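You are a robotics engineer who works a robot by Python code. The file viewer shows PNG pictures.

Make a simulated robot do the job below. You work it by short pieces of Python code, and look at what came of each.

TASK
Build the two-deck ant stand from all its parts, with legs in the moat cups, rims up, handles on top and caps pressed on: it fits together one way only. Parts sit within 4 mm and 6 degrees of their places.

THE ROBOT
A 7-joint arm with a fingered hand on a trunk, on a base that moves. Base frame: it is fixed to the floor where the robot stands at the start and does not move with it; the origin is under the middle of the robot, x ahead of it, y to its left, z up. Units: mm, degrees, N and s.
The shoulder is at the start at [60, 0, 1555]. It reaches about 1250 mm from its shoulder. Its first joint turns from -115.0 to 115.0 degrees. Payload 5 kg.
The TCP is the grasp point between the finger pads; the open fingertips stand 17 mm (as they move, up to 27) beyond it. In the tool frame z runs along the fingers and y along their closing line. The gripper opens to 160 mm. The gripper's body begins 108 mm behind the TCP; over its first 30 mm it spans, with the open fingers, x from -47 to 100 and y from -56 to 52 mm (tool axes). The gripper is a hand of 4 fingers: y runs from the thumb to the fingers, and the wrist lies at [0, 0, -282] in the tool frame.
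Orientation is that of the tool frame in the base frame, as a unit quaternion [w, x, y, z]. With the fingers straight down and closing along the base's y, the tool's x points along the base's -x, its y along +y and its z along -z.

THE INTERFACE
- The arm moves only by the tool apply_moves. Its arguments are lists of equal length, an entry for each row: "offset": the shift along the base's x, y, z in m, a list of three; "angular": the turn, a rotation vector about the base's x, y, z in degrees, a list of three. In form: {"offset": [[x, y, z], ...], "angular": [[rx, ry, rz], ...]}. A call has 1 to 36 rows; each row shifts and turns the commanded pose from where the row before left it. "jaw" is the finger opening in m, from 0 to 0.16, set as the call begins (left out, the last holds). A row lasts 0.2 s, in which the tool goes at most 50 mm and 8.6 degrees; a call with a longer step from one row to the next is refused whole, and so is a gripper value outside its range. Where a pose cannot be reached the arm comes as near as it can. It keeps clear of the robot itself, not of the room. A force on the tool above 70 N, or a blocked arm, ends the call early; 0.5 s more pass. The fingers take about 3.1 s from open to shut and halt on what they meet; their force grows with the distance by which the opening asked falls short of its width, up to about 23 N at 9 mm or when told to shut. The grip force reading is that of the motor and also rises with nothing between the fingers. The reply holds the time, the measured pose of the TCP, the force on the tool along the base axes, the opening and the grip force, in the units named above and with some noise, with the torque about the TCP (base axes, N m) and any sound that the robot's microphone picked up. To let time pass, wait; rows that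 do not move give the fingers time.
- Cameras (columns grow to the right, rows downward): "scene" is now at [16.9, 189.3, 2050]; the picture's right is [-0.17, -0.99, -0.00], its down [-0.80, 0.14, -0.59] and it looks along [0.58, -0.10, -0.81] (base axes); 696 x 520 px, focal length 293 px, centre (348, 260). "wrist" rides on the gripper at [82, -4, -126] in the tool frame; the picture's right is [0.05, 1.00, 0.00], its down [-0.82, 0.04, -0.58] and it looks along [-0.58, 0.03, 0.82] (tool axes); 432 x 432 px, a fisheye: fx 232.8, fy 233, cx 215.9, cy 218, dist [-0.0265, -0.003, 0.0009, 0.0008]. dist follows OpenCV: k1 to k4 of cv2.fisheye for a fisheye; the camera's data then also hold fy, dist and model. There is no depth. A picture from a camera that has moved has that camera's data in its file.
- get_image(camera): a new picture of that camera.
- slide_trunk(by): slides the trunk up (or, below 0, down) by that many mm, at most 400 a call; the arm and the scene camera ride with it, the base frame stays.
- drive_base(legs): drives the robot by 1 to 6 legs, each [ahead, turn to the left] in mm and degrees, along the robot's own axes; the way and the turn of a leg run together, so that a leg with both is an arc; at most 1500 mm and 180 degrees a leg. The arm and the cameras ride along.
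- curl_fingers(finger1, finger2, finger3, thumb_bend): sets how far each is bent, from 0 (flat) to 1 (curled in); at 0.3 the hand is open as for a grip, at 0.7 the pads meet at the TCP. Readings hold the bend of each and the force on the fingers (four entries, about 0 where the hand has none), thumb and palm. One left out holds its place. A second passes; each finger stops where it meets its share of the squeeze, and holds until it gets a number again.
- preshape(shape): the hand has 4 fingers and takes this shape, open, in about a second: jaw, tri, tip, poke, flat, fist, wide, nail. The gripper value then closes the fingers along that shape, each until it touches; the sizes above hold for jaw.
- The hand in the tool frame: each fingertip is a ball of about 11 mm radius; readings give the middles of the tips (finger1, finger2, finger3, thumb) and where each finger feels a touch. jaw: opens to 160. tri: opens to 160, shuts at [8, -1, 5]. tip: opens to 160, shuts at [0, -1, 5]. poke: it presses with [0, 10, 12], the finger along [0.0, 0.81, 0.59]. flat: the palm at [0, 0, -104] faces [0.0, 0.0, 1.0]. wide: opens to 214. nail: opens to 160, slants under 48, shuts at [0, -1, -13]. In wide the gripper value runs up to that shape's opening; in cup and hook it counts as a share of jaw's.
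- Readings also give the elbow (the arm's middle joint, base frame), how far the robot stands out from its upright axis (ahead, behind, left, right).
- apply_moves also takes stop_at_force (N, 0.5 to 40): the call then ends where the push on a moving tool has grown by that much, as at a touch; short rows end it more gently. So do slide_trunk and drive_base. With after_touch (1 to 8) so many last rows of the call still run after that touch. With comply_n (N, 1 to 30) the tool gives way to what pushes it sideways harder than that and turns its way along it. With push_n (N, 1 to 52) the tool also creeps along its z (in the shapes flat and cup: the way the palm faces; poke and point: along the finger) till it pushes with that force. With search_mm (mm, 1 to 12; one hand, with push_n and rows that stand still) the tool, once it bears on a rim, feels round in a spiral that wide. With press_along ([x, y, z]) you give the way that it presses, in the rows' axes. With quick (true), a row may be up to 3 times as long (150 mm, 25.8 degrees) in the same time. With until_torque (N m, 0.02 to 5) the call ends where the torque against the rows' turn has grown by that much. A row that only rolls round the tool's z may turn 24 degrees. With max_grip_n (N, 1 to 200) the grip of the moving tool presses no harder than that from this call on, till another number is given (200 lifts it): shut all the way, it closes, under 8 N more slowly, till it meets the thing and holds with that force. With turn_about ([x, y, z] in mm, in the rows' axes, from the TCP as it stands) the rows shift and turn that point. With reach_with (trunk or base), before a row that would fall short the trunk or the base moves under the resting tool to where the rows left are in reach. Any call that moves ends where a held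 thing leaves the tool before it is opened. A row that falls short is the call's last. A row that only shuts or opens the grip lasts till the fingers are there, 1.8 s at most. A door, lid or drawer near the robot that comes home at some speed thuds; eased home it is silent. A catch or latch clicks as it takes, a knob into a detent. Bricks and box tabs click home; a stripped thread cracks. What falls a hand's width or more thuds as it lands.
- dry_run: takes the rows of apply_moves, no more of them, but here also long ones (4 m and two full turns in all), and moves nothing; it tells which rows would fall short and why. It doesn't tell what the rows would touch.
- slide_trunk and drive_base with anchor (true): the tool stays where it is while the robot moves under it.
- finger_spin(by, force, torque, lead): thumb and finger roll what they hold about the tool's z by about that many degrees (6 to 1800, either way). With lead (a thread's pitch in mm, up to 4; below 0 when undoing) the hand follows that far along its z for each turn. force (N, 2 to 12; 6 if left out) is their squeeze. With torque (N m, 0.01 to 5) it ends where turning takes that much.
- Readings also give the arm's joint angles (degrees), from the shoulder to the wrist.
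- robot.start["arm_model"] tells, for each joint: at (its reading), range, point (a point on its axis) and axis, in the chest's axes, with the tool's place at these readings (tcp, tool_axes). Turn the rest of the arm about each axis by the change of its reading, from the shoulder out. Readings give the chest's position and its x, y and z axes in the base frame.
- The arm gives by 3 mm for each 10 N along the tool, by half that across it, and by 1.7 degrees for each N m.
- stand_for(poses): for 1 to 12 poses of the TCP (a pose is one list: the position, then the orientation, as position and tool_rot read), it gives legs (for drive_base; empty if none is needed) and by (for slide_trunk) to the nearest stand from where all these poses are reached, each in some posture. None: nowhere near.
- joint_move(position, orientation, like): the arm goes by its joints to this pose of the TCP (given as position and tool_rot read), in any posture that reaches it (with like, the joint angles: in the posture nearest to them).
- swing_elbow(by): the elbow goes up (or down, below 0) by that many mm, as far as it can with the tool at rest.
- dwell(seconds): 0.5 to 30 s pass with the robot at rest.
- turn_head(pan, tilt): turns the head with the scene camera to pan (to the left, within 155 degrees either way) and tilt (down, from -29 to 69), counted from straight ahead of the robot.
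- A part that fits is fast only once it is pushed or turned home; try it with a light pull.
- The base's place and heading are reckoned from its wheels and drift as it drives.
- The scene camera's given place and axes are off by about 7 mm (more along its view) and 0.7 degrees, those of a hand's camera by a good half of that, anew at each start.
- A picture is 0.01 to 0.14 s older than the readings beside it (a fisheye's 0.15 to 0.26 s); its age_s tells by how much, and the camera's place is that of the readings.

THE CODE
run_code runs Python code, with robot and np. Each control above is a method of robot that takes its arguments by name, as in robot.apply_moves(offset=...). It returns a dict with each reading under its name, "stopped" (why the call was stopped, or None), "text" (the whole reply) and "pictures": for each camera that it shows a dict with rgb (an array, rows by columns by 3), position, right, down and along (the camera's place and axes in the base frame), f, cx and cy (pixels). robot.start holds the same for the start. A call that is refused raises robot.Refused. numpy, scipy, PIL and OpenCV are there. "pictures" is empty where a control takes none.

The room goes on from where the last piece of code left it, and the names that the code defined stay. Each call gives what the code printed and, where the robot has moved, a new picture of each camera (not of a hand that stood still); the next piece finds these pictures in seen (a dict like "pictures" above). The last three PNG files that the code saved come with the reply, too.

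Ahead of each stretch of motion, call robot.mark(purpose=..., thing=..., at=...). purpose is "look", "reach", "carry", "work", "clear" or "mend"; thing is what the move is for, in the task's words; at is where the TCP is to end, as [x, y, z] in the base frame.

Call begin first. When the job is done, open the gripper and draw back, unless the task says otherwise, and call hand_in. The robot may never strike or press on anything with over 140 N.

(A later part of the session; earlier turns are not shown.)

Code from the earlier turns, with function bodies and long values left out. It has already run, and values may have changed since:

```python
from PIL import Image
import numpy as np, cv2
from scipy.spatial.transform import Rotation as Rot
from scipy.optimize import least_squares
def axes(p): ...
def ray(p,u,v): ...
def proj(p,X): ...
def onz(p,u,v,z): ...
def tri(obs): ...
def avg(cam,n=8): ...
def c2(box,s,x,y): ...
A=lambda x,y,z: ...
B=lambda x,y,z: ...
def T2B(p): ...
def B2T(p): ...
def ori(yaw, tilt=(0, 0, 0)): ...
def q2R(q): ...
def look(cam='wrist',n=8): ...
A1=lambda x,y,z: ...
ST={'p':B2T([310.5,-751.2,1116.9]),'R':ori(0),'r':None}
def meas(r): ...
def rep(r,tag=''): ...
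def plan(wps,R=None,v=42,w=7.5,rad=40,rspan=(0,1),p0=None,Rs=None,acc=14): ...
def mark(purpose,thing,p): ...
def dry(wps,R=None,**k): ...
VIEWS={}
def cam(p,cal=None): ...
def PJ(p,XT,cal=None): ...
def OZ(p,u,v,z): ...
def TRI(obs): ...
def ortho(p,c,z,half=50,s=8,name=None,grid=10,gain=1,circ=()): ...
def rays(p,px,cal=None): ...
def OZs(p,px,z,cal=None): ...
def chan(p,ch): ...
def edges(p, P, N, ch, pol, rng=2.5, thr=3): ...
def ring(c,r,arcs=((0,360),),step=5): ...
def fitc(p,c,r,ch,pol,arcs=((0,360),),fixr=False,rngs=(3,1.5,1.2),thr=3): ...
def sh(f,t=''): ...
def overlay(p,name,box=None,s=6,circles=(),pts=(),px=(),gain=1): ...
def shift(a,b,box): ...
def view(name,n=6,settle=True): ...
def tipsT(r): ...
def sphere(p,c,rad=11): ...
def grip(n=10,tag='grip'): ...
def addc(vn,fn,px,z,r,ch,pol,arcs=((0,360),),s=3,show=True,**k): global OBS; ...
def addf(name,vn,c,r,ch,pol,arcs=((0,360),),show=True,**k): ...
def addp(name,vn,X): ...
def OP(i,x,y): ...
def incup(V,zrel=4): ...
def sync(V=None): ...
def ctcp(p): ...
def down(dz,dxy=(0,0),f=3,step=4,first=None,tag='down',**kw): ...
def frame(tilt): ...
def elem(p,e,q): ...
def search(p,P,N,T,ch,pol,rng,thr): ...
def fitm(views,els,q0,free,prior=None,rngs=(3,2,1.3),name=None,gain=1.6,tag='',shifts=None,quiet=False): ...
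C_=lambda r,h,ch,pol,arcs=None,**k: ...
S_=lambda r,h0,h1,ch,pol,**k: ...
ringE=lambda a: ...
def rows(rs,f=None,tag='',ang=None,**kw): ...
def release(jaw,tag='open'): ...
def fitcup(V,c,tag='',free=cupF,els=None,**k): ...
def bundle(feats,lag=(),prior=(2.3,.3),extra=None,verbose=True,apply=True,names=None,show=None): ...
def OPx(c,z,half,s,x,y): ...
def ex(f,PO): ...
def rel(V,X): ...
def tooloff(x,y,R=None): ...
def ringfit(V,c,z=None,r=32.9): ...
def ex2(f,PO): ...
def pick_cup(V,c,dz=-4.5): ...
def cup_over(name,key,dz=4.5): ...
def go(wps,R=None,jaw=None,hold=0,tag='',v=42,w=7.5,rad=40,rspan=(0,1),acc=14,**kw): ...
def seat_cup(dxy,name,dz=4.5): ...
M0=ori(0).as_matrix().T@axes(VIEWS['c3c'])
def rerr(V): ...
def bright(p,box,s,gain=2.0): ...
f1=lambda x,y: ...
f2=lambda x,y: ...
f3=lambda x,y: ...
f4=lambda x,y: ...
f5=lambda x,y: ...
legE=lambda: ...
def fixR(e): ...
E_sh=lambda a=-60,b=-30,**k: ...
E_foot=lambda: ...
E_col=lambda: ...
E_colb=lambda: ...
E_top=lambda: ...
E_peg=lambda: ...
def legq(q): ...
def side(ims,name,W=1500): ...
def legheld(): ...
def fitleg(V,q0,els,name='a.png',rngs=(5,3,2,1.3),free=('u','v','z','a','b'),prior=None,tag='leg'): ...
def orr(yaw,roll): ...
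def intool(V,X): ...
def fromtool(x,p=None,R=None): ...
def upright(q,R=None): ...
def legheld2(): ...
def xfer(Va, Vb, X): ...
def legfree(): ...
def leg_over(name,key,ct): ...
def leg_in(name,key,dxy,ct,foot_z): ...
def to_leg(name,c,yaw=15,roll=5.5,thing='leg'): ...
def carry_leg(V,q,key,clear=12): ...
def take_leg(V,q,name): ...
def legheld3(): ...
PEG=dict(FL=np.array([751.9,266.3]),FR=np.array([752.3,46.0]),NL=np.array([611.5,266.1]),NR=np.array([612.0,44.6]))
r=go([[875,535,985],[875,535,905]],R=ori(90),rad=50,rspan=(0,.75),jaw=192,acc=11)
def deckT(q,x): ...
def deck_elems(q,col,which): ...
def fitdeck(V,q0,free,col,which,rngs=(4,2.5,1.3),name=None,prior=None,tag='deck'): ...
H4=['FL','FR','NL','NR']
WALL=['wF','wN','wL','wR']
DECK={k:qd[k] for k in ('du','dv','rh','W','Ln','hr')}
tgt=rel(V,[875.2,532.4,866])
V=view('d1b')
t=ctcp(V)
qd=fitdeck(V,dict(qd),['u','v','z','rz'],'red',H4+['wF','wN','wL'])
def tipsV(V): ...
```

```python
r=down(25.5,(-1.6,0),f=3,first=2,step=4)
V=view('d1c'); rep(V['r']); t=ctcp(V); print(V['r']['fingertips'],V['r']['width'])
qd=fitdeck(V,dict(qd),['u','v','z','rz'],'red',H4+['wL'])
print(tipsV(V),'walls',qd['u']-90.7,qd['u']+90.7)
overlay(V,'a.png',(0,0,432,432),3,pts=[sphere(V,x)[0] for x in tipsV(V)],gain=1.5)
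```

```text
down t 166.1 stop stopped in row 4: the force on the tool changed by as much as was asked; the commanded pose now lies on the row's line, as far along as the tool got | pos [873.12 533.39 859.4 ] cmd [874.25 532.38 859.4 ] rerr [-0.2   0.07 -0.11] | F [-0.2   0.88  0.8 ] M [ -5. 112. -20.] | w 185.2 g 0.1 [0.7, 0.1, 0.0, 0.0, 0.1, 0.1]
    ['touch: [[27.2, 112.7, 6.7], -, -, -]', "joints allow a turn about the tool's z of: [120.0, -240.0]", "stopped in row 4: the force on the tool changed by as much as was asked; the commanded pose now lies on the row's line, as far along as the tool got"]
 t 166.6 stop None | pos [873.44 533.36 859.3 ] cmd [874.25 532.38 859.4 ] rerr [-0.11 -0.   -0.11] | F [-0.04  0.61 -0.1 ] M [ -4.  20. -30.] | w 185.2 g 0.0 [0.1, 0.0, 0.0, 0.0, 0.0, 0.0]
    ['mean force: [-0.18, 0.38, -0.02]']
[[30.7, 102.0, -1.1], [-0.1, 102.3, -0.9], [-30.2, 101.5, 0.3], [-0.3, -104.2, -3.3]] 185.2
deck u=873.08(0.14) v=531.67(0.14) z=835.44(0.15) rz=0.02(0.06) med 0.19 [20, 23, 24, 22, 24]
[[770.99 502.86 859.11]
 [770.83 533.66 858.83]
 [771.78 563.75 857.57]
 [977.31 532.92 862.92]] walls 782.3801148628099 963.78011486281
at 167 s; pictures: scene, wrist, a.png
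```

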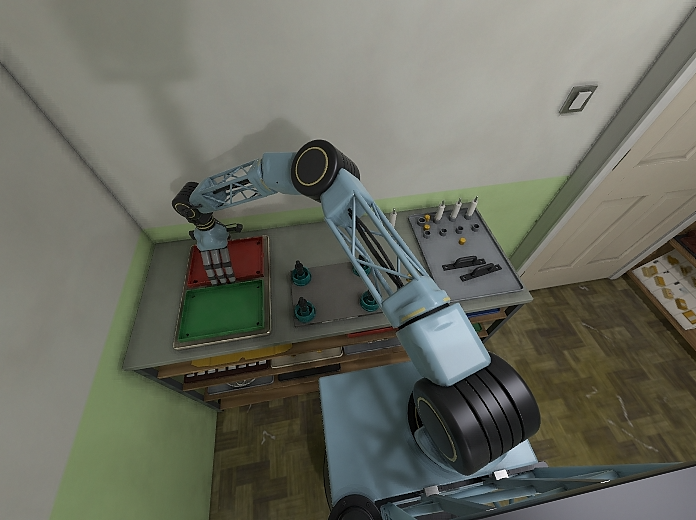

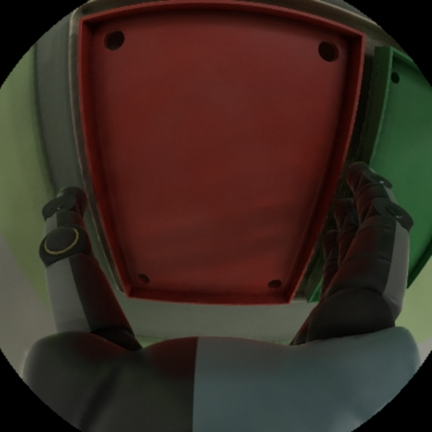

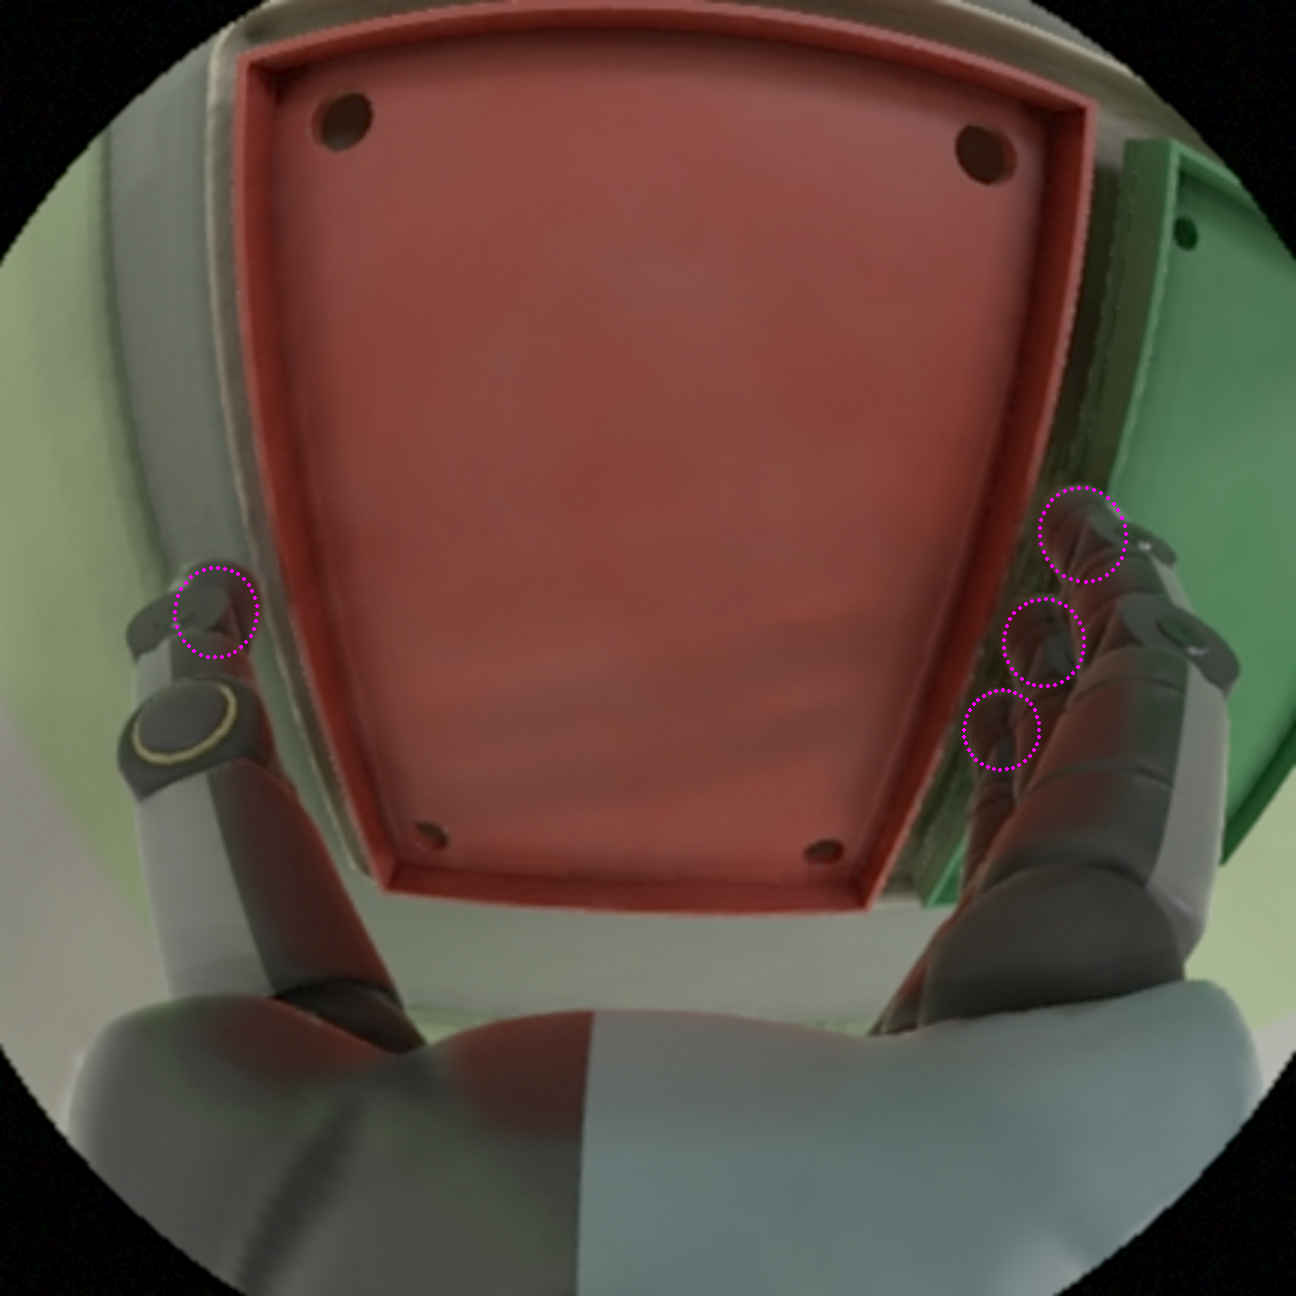

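```python
mark('reach','lower deck',ST['p']+[-1.5,0,-18])
r=rows([[1.5,0,0],[0.2,0,-3],[-2.5,0,-.6],[-3.2,0,-.8],[1.5,0,-2.5],[1.0,0,-3],[0,0,-3],[0,0,-3],[0,0,-2.5]],f=5)
V=view('d1d'); rep(V['r']); t=ctcp(V); print(V['r']['fingertips'],V['r']['width'])
qd=fitdeck(V,dict(qd),['u','v','z','rz'],'red',H4+['wL'])
print(tipsV(V),'walls',qd['u']-90.7,qd['u']+90.7)
c=OZ(V,395,76,qd['z']); fitm(V,[C_('r',0,'G',1,step=15)],dict(u=c[0],v=c[1],z=qd['z'],r=4.7),['u','v'],tag='green hole',rngs=(8,4,2,1.3))
overlay(V,'a.png',(0,0,432,432),3,pts=[sphere(V,x)[0] for x in tipsV(V)],gain=1.5)
```

```text
t 168.9 stop None | pos [873.01 532.55 842.5 ] cmd [872.75 532.38 841.  ] rerr [-0.23 -0.34 -0.11] | F [-0.47 -0.62  4.5 ] M [ 20. -88.   0.] | w 183.5 g 5.5 [1.0, 1.1, 1.6, 0.0, 4.2, 0.0]
    ['touch: [[29.4, 88.8, -11.1], [0.1, 88.5, -12.0], [-29.9, 89.4, -11.2], [0.2, -97.2, -1.9]]', "joints allow a turn about the tool's z of: [120.0, -240.0]"]
 t 169.4 stop None | pos [872.81 532.5  842.4 ] cmd [872.75 532.38 841.  ] rerr [-0.16 -0.25 -0.27] | F [-0.71 -0.47  3.7 ] M [ -4. -73. -30.] | w 183.7 g 2.8 [0.8, 0.8, 1.4, 0.0, 3.3, 0.0]
    ['mean force: [-0.48, -0.47, 4.24]', 'touch: [[29.8, 88.1, -10.4], [-0.1, 89.2, -11.3], [-29.7, 89.0, -10.3], [-0.2, -98.7, 0.8]]']
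[[30.0, 101.4, -0.1], [-0.4, 101.4, 1.0], [-29.8, 101.9, 0.2], [-0.3, -104.2, -3.3]] 183.7
deck u=873.37(0.15) v=531.45(0.14) z=836.02(0.14) rz=0.04(0.07) med 0.21 [19, 23, 24, 19, 24]
[[770.56 503.38 841.37]
 [770.68 533.78 840.24]
 [770.28 563.18 841.01]
 [976.22 532.96 847.04]] walls 782.6661602263488 964.0661602263489
green hole u=754.56(0.48) v=422.98(0.82) med 0.59 [6]
at 169 s; pictures: scene, wrist, a.png
```

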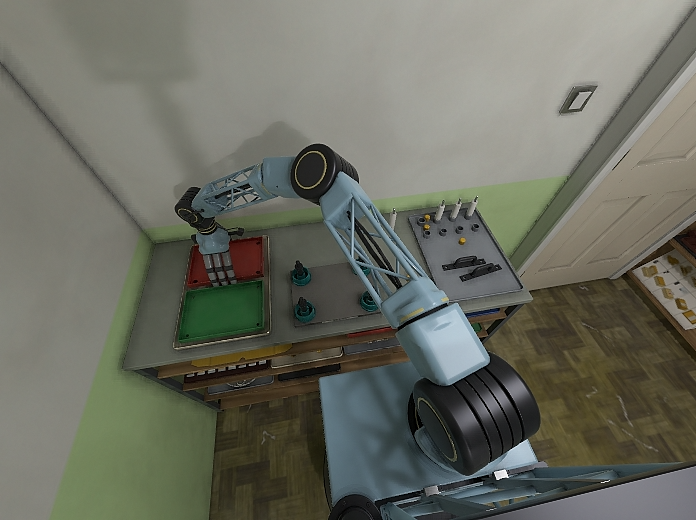

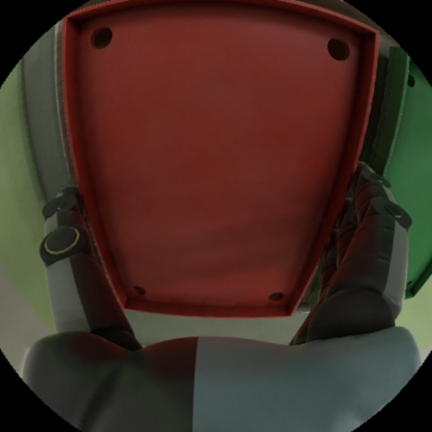

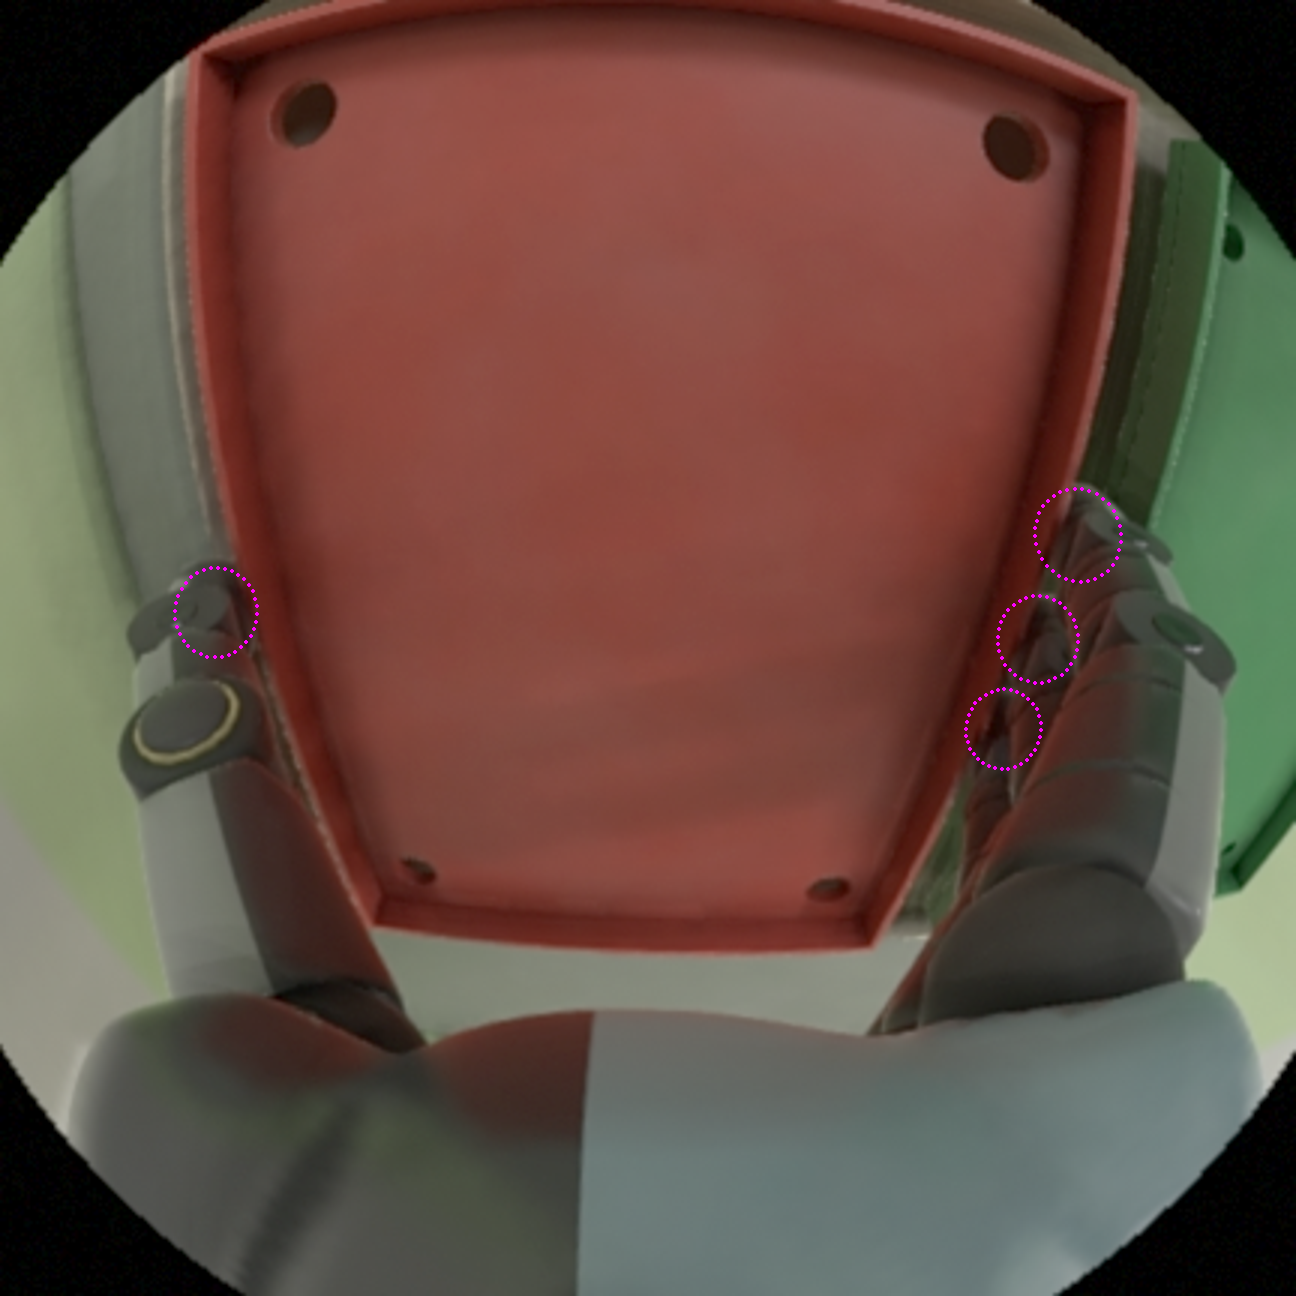

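```python
mark('carry','lower deck',[682,155.7,920])
r=grip(20)
r=rows([[0,0,2],[0,0,3],[0,0,4],[0,0,4],[0,0,0]],tag='lift')
V=view('d1e'); rep(V['r']); print(V['r']['fingertips'])
q2=dict(qd); q2['z']+=11.5
q2=fitdeck(V,q2,['u','v','z','rz','rx','ry'],'red',H4+['wL'],rngs=(6,4,2.5,1.3)); print(ctcp(V))
bright(V,(0,0,432,432),2.5,1.5).save('a.png')
```

```text
grip t 170.3 stop None | pos [872.79 532.6  843.  ] cmd [872.75 532.38 841.  ] rerr [-0.23 -0.34 -0.28] | F [-1.27 -0.29  5.3 ] M [ -19. -189.   30.] | w 181.5 g 19.8 [6.0, 6.0, 6.9, 0.0, 18.6, 0.0]
    ['mean force: [-1.22, -0.14, 4.56]', 'touch: [[29.5, 89.4, -9.8], [-0.4, 88.8, -10.0], [-30.2, 88.4, -11.1], [0.7, -92.2, -7.3]]', "joints allow a turn about the tool's z of: [120.0, -240.0]"]
    tips [[30.0, 98.5, 0.8], [-0.3, 99.2, 1.7], [-30.1, 99.4, 1.5], [0.5, -102.8, -2.2]]
lift t 171.5 stop None | pos [870.38 531.95 855.5 ] cmd [872.75 532.38 854.  ] rerr [-0.11 -0.   -0.18] | F [ 0.51  0.01 -2.6 ] M [  4. -20.   0.] | w 181.2 g 19.9 [6.1, 6.0, 6.9, 0.0, 18.4, 0.1]
    ['touch: [[29.7, 89.2, -10.7], [-0.3, 88.9, -9.4], [-29.8, 89.3, -10.4], [-0.1, -90.9, -6.9]]', "joints allow a turn about the tool's z of: [120.0, -240.0]"]
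 t 172.0 stop None | pos [870.67 532.02 855.2 ] cmd [872.75 532.38 854.  ] rerr [-0.11 -0.   -0.11] | F [-0.68 -0.16 -2.1 ] M [ 39.   9. -20.] | w 181.2 g 20.2 [6.1, 6.1, 6.8, 0.0, 18.5, 0.0]
    ['mean force: [0.15, -0.07, -3.13]', 'touch: [[29.5, 87.8, -10.1], [0.2, 89.1, -10.3], [-30.4, 89.1, -10.8], [-0.3, -90.9, -6.6]]']
[[30.0, 98.5, 0.8], [-0.3, 99.2, 1.7], [-30.0, 98.9, 1.0], [0.5, -102.8, -2.2]]
deck u=873.83(0.17) v=531.39(0.19) z=847.29(0.19) rz=0.01(0.07) rx=-0.36(0.09) ry=0.67(0.14) med 0.21 [22, 23, 22, 21, 24]
[872.47 532.71 853.84]
at 172 s; pictures: scene, wrist, a.png
```

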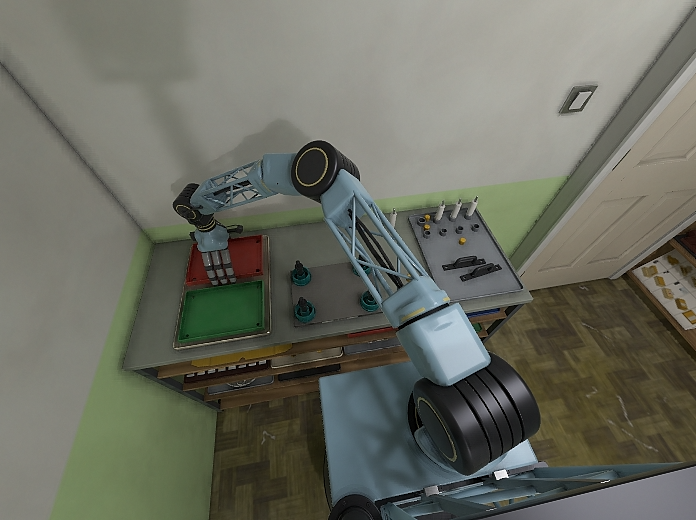

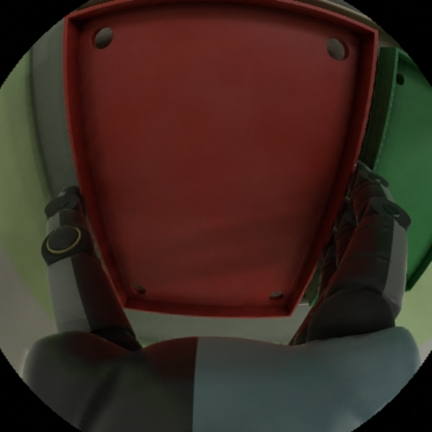

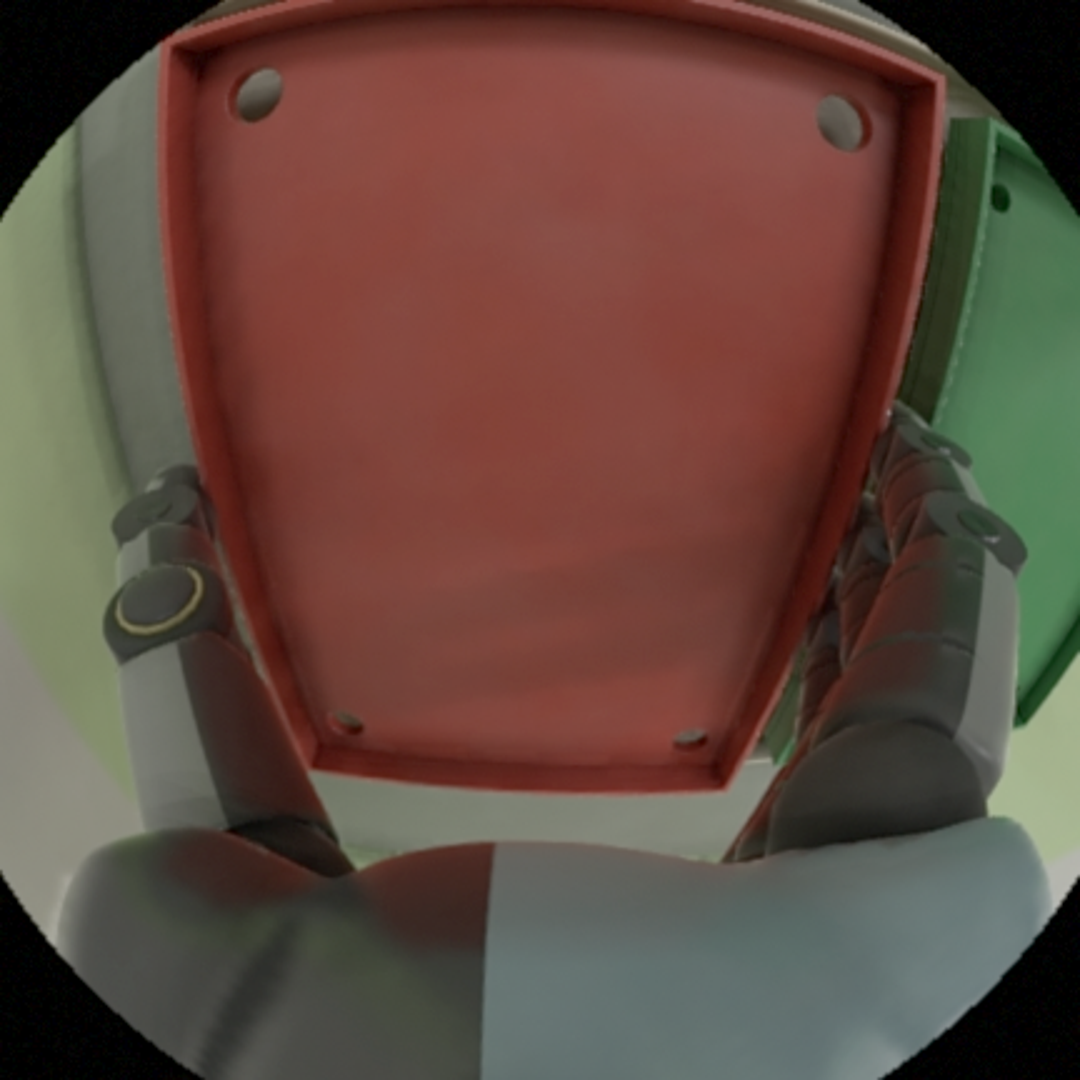

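```python
def deck_elems(q,col,which,V=None):
    out=[]; R=Rot.from_euler('xyz',[q['rx'],q['ry'],q['rz']],degrees=True); c=np.array([q['u'],q['v'],q['z']]); ch='red' if col=='red' else 'grn'
    for key in which:
        if key in H4 or key[0] in 'tb':
            k=key[-2:]; h=np.array([q['du']/2*(1 if k[0]=='F' else -1),q['dv']/2*(1 if k[1]=='L' else -1),0])
            if key in H4: t=np.radians(np.arange(0,360,15)); e=('R' if col=='red' else 'G',1)
            else:
                d=c+h-CAMP; a0=np.arctan2(d[1],d[0]); t=a0+np.radians(np.arange(-55,56,10))+(np.pi if key[0]=='t' else 0); e=(ch,1)
                if key[0]=='b': h=h-[0,0,q['th']]
            N=np.stack([np.cos(t),np.sin(t),0*t],1); Tn=np.stack([-np.sin(t),np.cos(t),0*t],1)
            out.append((c+R.apply(h+q['rh']*N),R.apply(N),R.apply(Tn),*e))
        else:
            s=np.linspace(-.92,.92,24)
            if key[1] in 'FN': s=np.r_[np.linspace(-.92,-.45,12),np.linspace(.55,.92,12)]
            n=np.array({'F':[1,0,0],'N':[-1,0,0],'L':[0,1,0],'R':[0,-1,0]}[key[1]],float); tt=np.array([-n[1],n[0],0])
            hw=q['W']/2 if n[0] else q['Ln']/2; hl=q['Ln']/2 if n[0] else q['W']/2
            if key[0]=='i': P=n*(hw-q['tw'])+np.outer(s*hl,tt)+[0,0,q['hr']]; e=('R' if col=='red' else 'G',1)
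            else: P=n*hw+np.outer(s*hl,tt)+[0,0,q['hr']]; e=(ch,-1)
            out.append((c+R.apply(P),np.tile(R.apply(n),(24,1)),np.tile(R.apply(tt),(24,1)),*e))
    return out
_fd=fitdeck
def fitdeck(V,*a,**k):
    global CAMP; CAMP=B2T(cam(V)['position']); return _fd(V,*a,**k)
TB=[a+k for k in H4 for a in 'tb']
for vn in ('d1a','d1b','d1d'):
    qq=fitdeck(VIEWS[vn],dict(qd,th=4.5),['u','v','z','rz','rx','ry','W','Ln','hr'],'red',H4+['wF','wN','wL'],rngs=(3,2,1.3),tag=vn)
q2=fitdeck(V,dict(q2,th=4.5,rx=0,ry=0),['u','v','z','rz','rx','ry','th','rh'],'red',TB+['wF','wN','wL'],rngs=(3,2,1.3))
overlay(V,'a.png',(50,0,400,330),4,pts=[e[0] for e in deck_elems(q2,'red',TB+['wF','wN','wL'])],gain=1.6)
```

```text
d1a u=873.64(0.16) v=532.29(0.16) z=834.68(0.28) rz=0.11(0.05) rx=0.13(0.11) ry=0.04(0.17) W=178.42(12.54) Ln=253.93(28.91) hr=17.04(12.70) med 0.17 [24, 24, 24, 24, 24, 24, 24]
d1b u=873.55(0.16) v=532.40(0.16) z=836.50(0.21) rz=-0.00(0.05) rx=-0.02(0.09) ry=0.09(0.14) W=180.47(10.68) Ln=259.49(25.07) hr=14.55(8.57) med 0.13 [19, 23, 24, 24, 24, 24, 24]
d1d u=873.37(0.15) v=531.48(0.16) z=836.00(0.17) rz=0.08(0.06) rx=-0.01(0.09) ry=0.14(0.13) W=202.79(37.56) Ln=310.94(86.81) hr=-0.54(25.06) med 0.19 [18, 23, 24, 20, 22, 23, 24]
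deck u=874.03(0.15) v=530.81(0.16) z=846.67(0.12) rz=-0.03(0.06) rx=0.08(0.06) ry=0.68(0.14) th=4.15(0.39) rh=7.62(0.12) med 0.19 [11, 11, 12, 12, 12, 12, 12, 12, 21, 24, 24]
at 172 s; pictures: a.png
```

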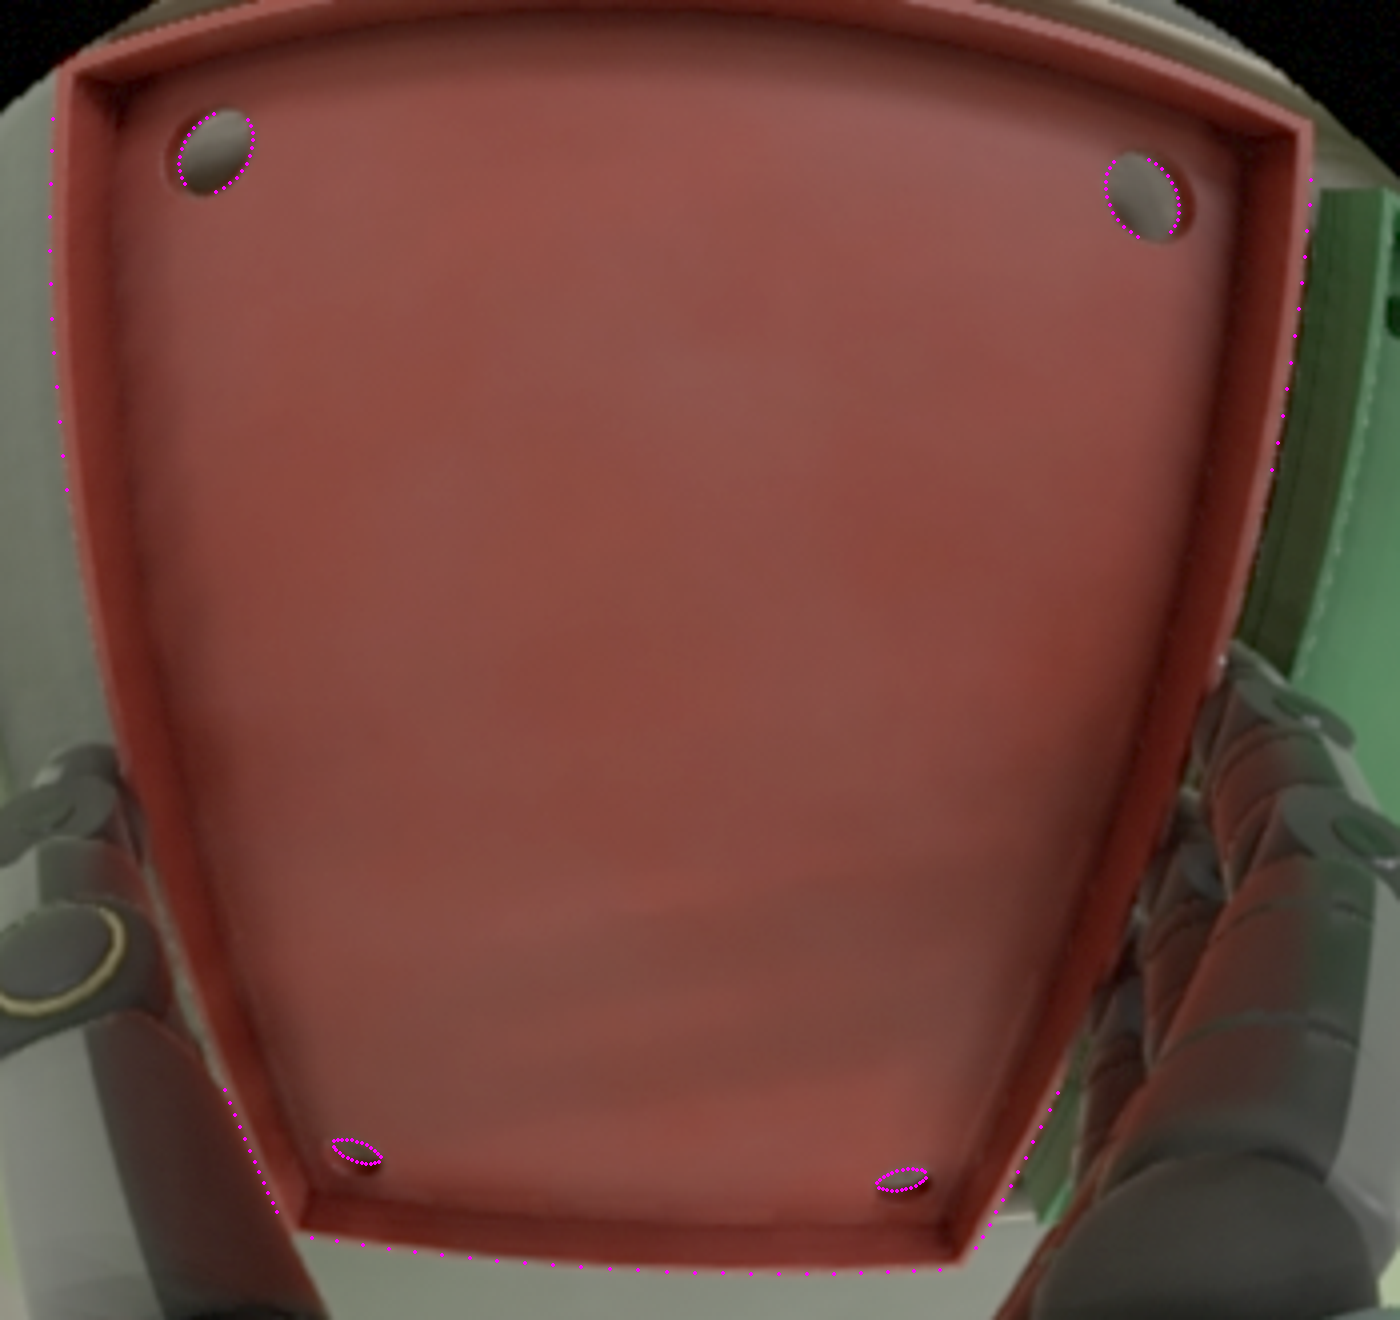

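```python
def dq(q): return np.array([q['u'],q['v'],q['z']])
dct=intool(V,dq(q2))
Rn=Rot.from_rotvec(np.radians(T2B([0,-0.55,0.2])))*ST['R']
PC=np.mean(list(PEG.values()),0)
tgt=np.r_[PC,934+5+4.2]-B2T(Rn.apply(dct))
mark('carry','lower deck',tgt-[0,0,30])
go([ST['p']+[0,0,135],tgt+[0,0,48],tgt],R=Rn,rad=30,v=32,acc=8,rspan=(.1,.6))
V=view('d1f'); rep(V['r']); print(V['r']['fingertips'],'cam-cmd',ctcp(V)-ST['p'],'read-cmd',V['tcp']-ST['p'],rerr(V))
c=ctcp(V)+B2T(ST['R'].apply(dct))
q3=fitdeck(V,dict(q2,u=c[0],v=c[1],z=c[2],ry=0.1,rz=.17),['u','v','z','rz','rx','ry'],'red',TB+['wF','wN','wL'],rngs=(3,2,1.3)); print(PC)
def holeview(V,q,zpeg,rpeg,name,pegs,gain=2.2,col='red'):
    ims=[]
    for k in ('FR','NR','FL','NL'):
        h=np.array([q['du']/2*(1 if k[0]=='F' else -1),q['dv']/2*(1 if k[1]=='L' else -1),0]); X=deckT(q,h)[0]; cc=PJ(V,X)[0]
        print(k,'hole',X,'peg-hole',pegs[k]-X[:2])
        w=17; ims.append(overlay(V,None,(int(cc[0]-w),int(cc[1]-w),int(cc[0]+w),int(cc[1]+w)),14,circles=[((*pegs[k],zpeg),rpeg)],gain=gain))
    Image.fromarray(np.vstack([np.hstack(ims[:2]),np.hstack(ims[2:])])).save(name)
holeview(V,q3,934,5.3,'a.png',PEG)
```

```text
t 176.8 stop None | pos [678.06 155.69 950.1 ] cmd [680.29 157.64 950.36] rerr [-0.14  0.14  0.1 ] | F [ 0.39  0.09 -3.1 ] M [ 44.  31. -20.] | w 180.5 g 19.9 [5.8, 5.7, 6.6, 0.1, 17.6, 0.0]
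    ['touch: [[30.6, 87.4, -11.0], [-0.2, 88.0, -9.1], [-30.7, 89.2, -9.4], [0.0, -91.8, -5.8]]', "joints allow a turn about the tool's z of: [130.0, -260.0]"]
 t 177.3 stop None | pos [678.35 155.76 950.1 ] cmd [680.29 157.64 950.36] rerr [-0.15  0.14  0.26] | F [ 0.3   0.48 -3.  ] M [-24.  15.   0.] | w 180.5 g 19.7 [5.8, 5.7, 6.7, 0.0, 17.5, 0.0]
    ['mean force: [0.0, -0.15, -2.73]', 'touch: [[29.9, 88.1, -10.1], [0.9, 88.1, -9.9], [-31.1, 88.8, -9.4], [0.2, -91.2, -6.8]]']
[[30.0, 98.5, 0.8], [-0.3, 99.2, 1.7], [-30.0, 98.9, 1.0], [-0.4, -102.6, -2.0]] cam-cmd [-3.7  -1.51 -0.89] read-cmd [-1.94 -1.89 -0.26] [-0.19  0.02  0.07]
deck u=678.26(0.18) v=154.19(0.22) z=941.84(0.13) rz=0.46(0.08) rx=-0.13(0.09) ry=0.26(0.16) med 0.30 [12, 11, 12, 9, 12, 11, 12, 8, 22, 24, 24]
[681.92 155.75]
FR hole [749.14  44.45 941.77] peg-hole [3.16 1.55]
NR hole [609.15  43.32 942.41] peg-hole [2.85 1.28]
FL hole [747.36 265.06 941.26] peg-hole [4.54 1.24]
NL hole [607.37 263.94 941.9 ] peg-hole [4.13 2.16]
at 177 s; pictures: scene, wrist, a.png
```

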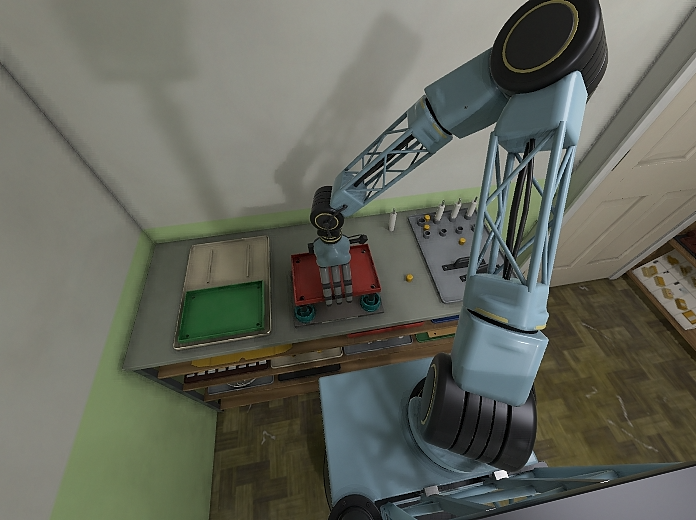

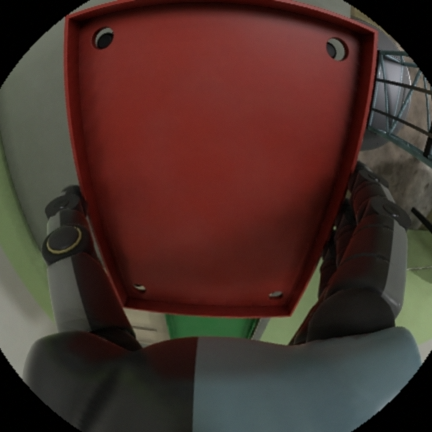

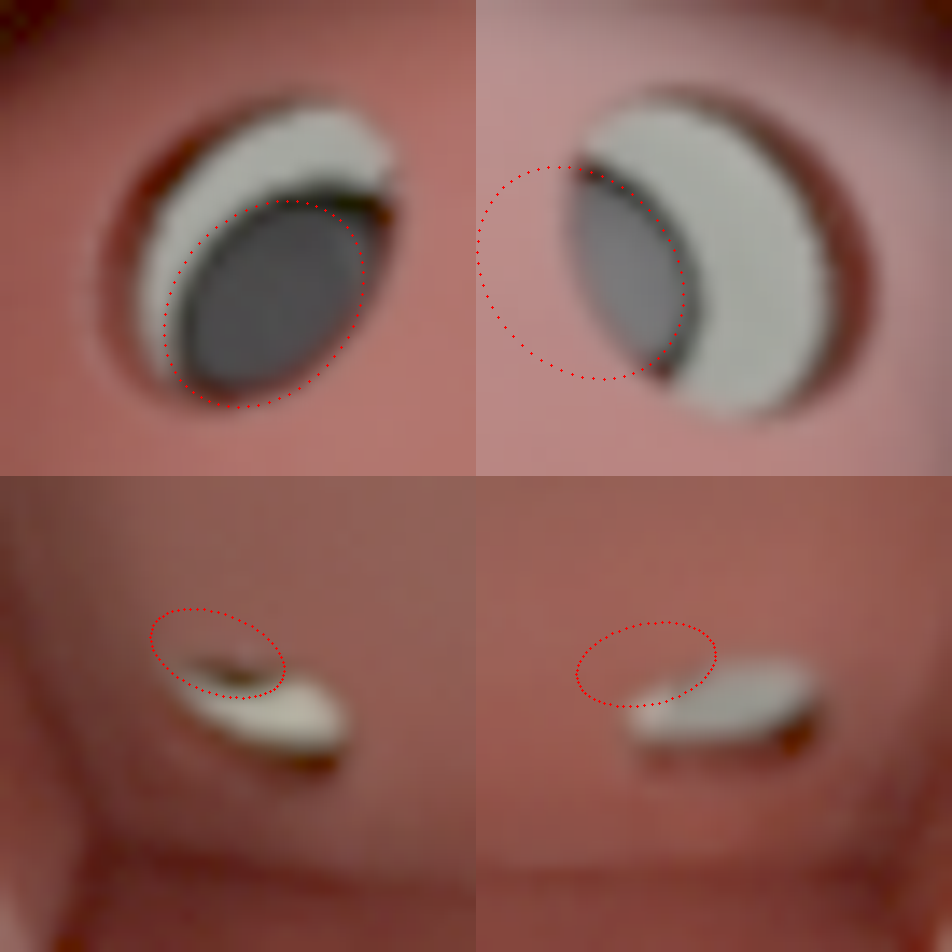

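```python
def fit_tip(V,k,c0,z,rt,arcs,ch='L',pol=1,rngs=(2.5,1.5,1.2)):
    g=fitm(V,[C_(rt,0,ch,pol,arcs,step=8)],dict(u=c0[0],v=c0[1],z=z),['u','v'],tag=k,rngs=rngs); return np.array([g['u'],g['v']])
for rt in (5.3,5.7):
    P2=dict(PEG); P2['FR']=fit_tip(V,'FR',PEG['FR']-[.9,0],934,rt,((-70,50),)); P2['NR']=fit_tip(V,'NR',PEG['NR']-[.9,0],934,rt,((-45,45),))
holeview(V,q3,934,5.7,'a.png',P2)
```

```text
FR u=751.89(0.20) v=45.72(0.33) med 0.15 [16]
NR u=610.81(0.19) v=44.48(0.34) med 0.07 [12]
FR u=751.52(0.18) v=45.89(0.29) med 0.16 [16]
NR u=611.20(0.18) v=44.60(0.33) med 0.06 [12]
FR hole [749.14  44.45 941.77] peg-hole [2.38 1.44]
NR hole [609.15  43.32 942.41] peg-hole [2.05 1.28]
FL hole [747.36 265.06 941.26] peg-hole [4.54 1.24]
NL hole [607.37 263.94 941.9 ] peg-hole [4.13 2.16]
at 177 s; pictures: a.png
```

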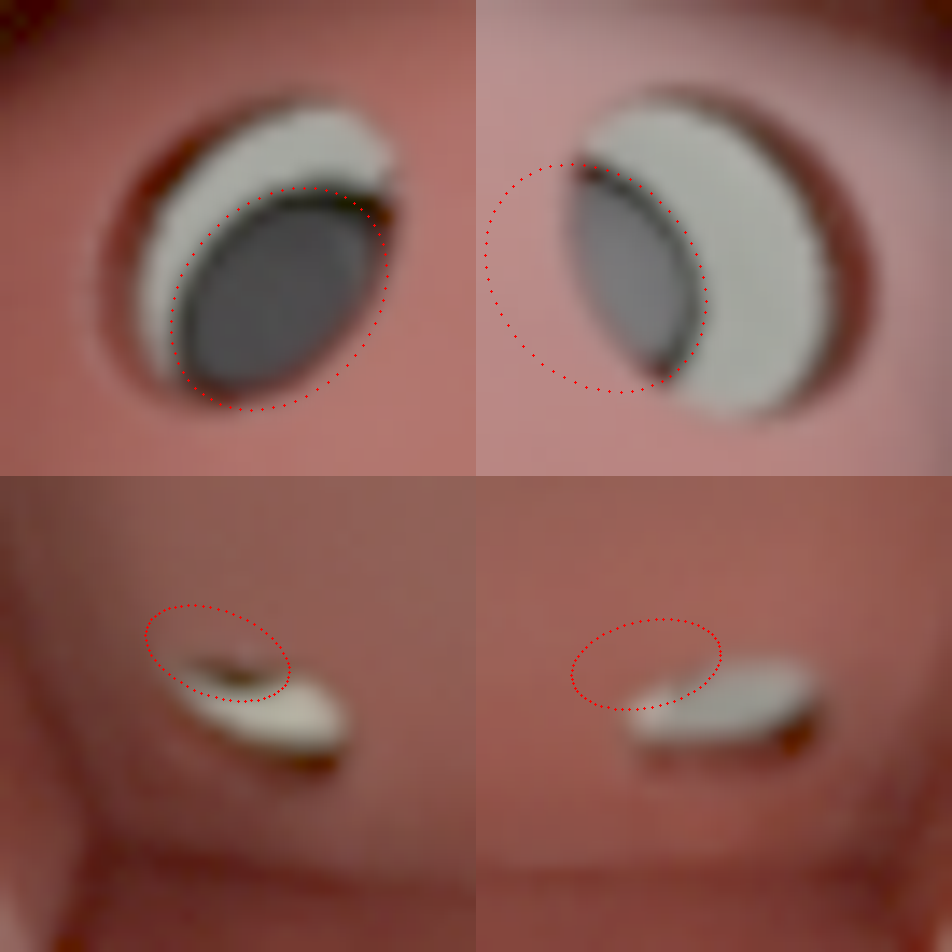

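```python
def nudge(d,rot=(0,0,0),n=2,tag='nudge',f=None):
    r=rows([np.array(d)/n]*n,ang=[np.array(rot,float)/n]*n,tag=tag,f=f); ST['R']=Rot.from_rotvec(np.radians(T2B(rot)))*ST['R']; return r
def deck_view(name,q0,ct,col='red'):
    V=view(name); print('cam-cmd',ctcp(V)-ST['p'],'read-cmd',V['tcp']-ST['p'],rerr(V),'F',V['r']['mean force'],'M',B2T(V['r']['moment']))
    c=ctcp(V)+B2T(ST['R'].apply(ct))
    q=fitdeck(V,dict(q0,u=c[0],v=c[1],z=c[2]),['u','v','z','rz','rx','ry'],col,TB+['wF','wN','wL'],rngs=(3,2,1.3)); return V,q
dct=intool(V,dq(q3))
nudge([2.85,1.5,-1.6],(0,0,-.33))
V,q3=deck_view('d1g',dict(q3,rz=.15),dct)
P2=dict(PEG); P2['FR']=fit_tip(V,'FR',PEG['FR'],934,5.7,((-70,70),),rngs=(3.5,2,1.2)); P2['NR']=fit_tip(V,'NR',PEG['NR'],934,5.7,((-60,60),),rngs=(3.5,2,1.2))
holeview(V,q3,934,5.7,'a.png',P2)
```

```text
nudge t 177.9 stop None | pos [681.67 156.92 948.3 ] cmd [683.14 159.14 948.76] rerr [-0.21  0.05 -0.48] | F [-0.58  0.28 -3.2 ] M [-9. 39.  0.] | w 180.5 g 20.1 [5.8, 5.7, 6.7, 0.1, 17.6, 0.0]
    ['touch: [[29.3, 89.1, -9.9], [0.1, 87.6, -9.7], [-30.2, 88.4, -8.9], [0.2, -91.7, -5.7]]', "joints allow a turn about the tool's z of: [130.0, -260.0]"]
cam-cmd [-1.72 -0.04 -0.33] read-cmd [-1.44 -2.32 -0.36] [-0.15  0.16 -0.05] F [0.39, 0.22, -2.65] M [ 0.01 -0.01  0.  ]
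deck u=683.13(0.16) v=156.90(0.24) z=940.84(0.11) rz=-0.10(0.07) rx=0.04(0.08) ry=0.44(0.14) med 0.23 [12, 11, 12, 9, 12, 10, 12, 9, 23, 24, 24]
FR u=753.64(0.19) v=47.35(0.28) med 0.17 [18]
NR u=612.80(0.18) v=45.77(0.29) med 0.18 [16]
FR hole [752.93  46.46 940.22] peg-hole [0.72 0.88]
NR hole [612.93  46.71 941.3 ] peg-hole [-0.13 -0.94]
FL hole [753.32 267.08 940.39] peg-hole [-1.42 -0.78]
NL hole [613.32 267.33 941.46] peg-hole [-1.82 -1.23]
at 178 s; pictures: scene, wrist, a.png
```

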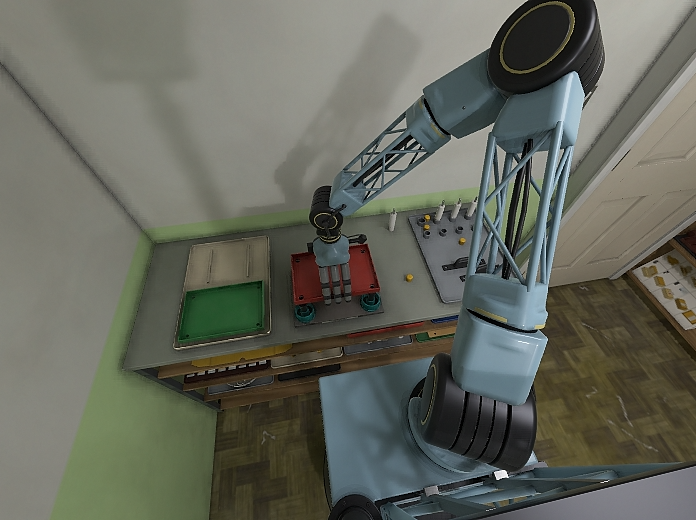

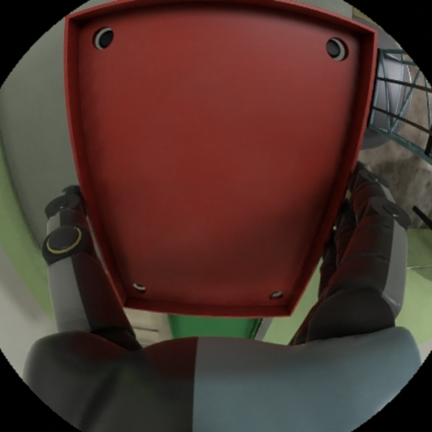

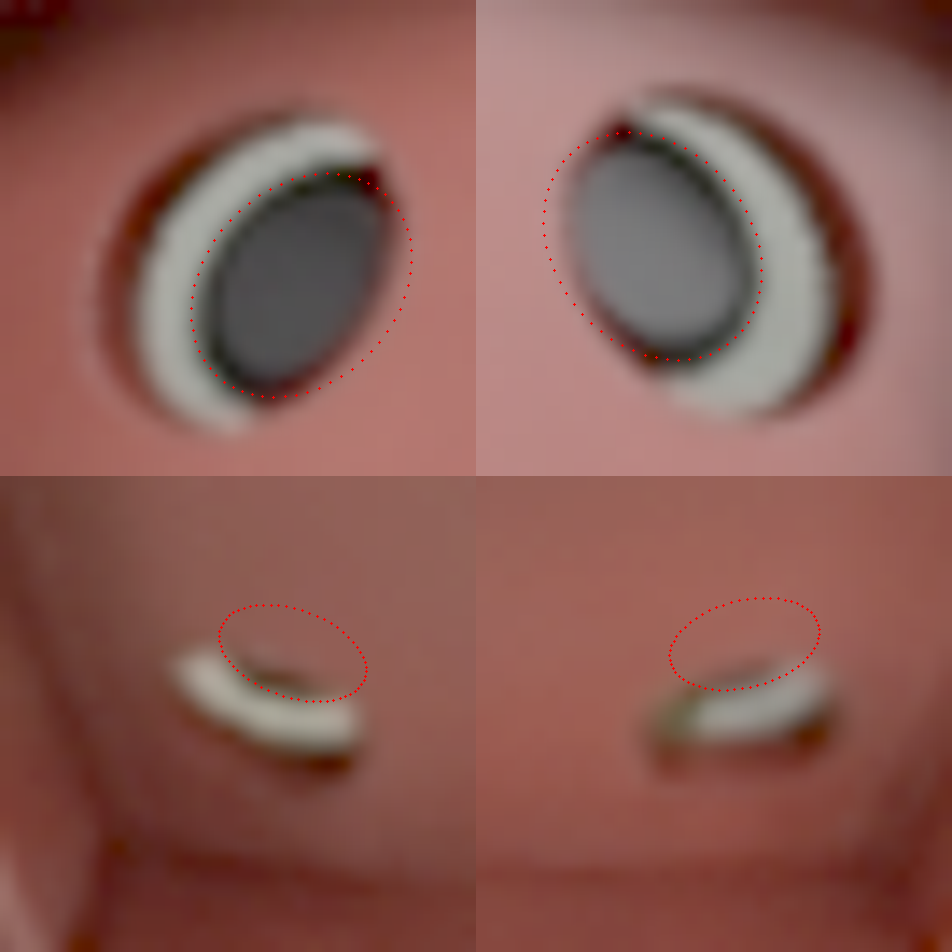

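```python
z0=ST['p'][2]
rs=[[0,0,-1],[0,0,-1.5],[0,0,-1.5],[0,0,-2],[0,0,-2]]+[[0,0,-4]]*6
r=rows(rs,f=5,ang=[[0,0,.15]]+[[0,0,0]]*10); ST['R']=Rot.from_rotvec(np.radians([0,0,.15]))*ST['R']
print('travel',z0-ST['p'][2])
V,q4=deck_view('d1h',q3,dct)
bright(V,(50,0,400,330),3,1.6).save('a.png')
```

```text
t 181.3 stop stopped in row 11: the force on the tool changed by as much as was asked; the commanded pose now lies on the row's line, as far along as the tool got | pos [681.08 157.71 921.9 ] cmd [683.14 159.14 921.9 ] rerr [-0.28 -0.04  0.01] | F [-0.01 -0.41 -1.6 ] M [-50. -52. -40.] | w 180.0 g 20.0 [5.3, 6.5, 6.8, 0.1, 18.0, 0.1]
    ['touch: [[29.9, 88.3, -8.2], [-0.4, 88.7, -10.9], [-29.7, 87.6, -9.8], [0.1, -91.5, -6.3]]', "joints allow a turn about the tool's z of: [130.0, -260.0]", "stopped in row 11: the force on the tool changed by as much as was asked; the commanded pose now lies on the row's line, as far along as the tool got"]
travel 26.86028443379257
cam-cmd [-3.79  0.29  0.24] read-cmd [-2.05 -1.43  0.  ] [-0.21  0.02 -0.28] F [-0.34, -0.44, -1.67] M [-0.03 -0.09 -0.02]
deck u=681.18(0.17) v=157.40(0.24) z=914.36(0.11) rz=-0.18(0.07) rx=0.07(0.08) ry=0.01(0.17) med 0.19 [12, 0, 12, 1, 12, 1, 12, 0, 23, 24, 24]
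at 182 s; pictures: scene, wrist, a.png
```

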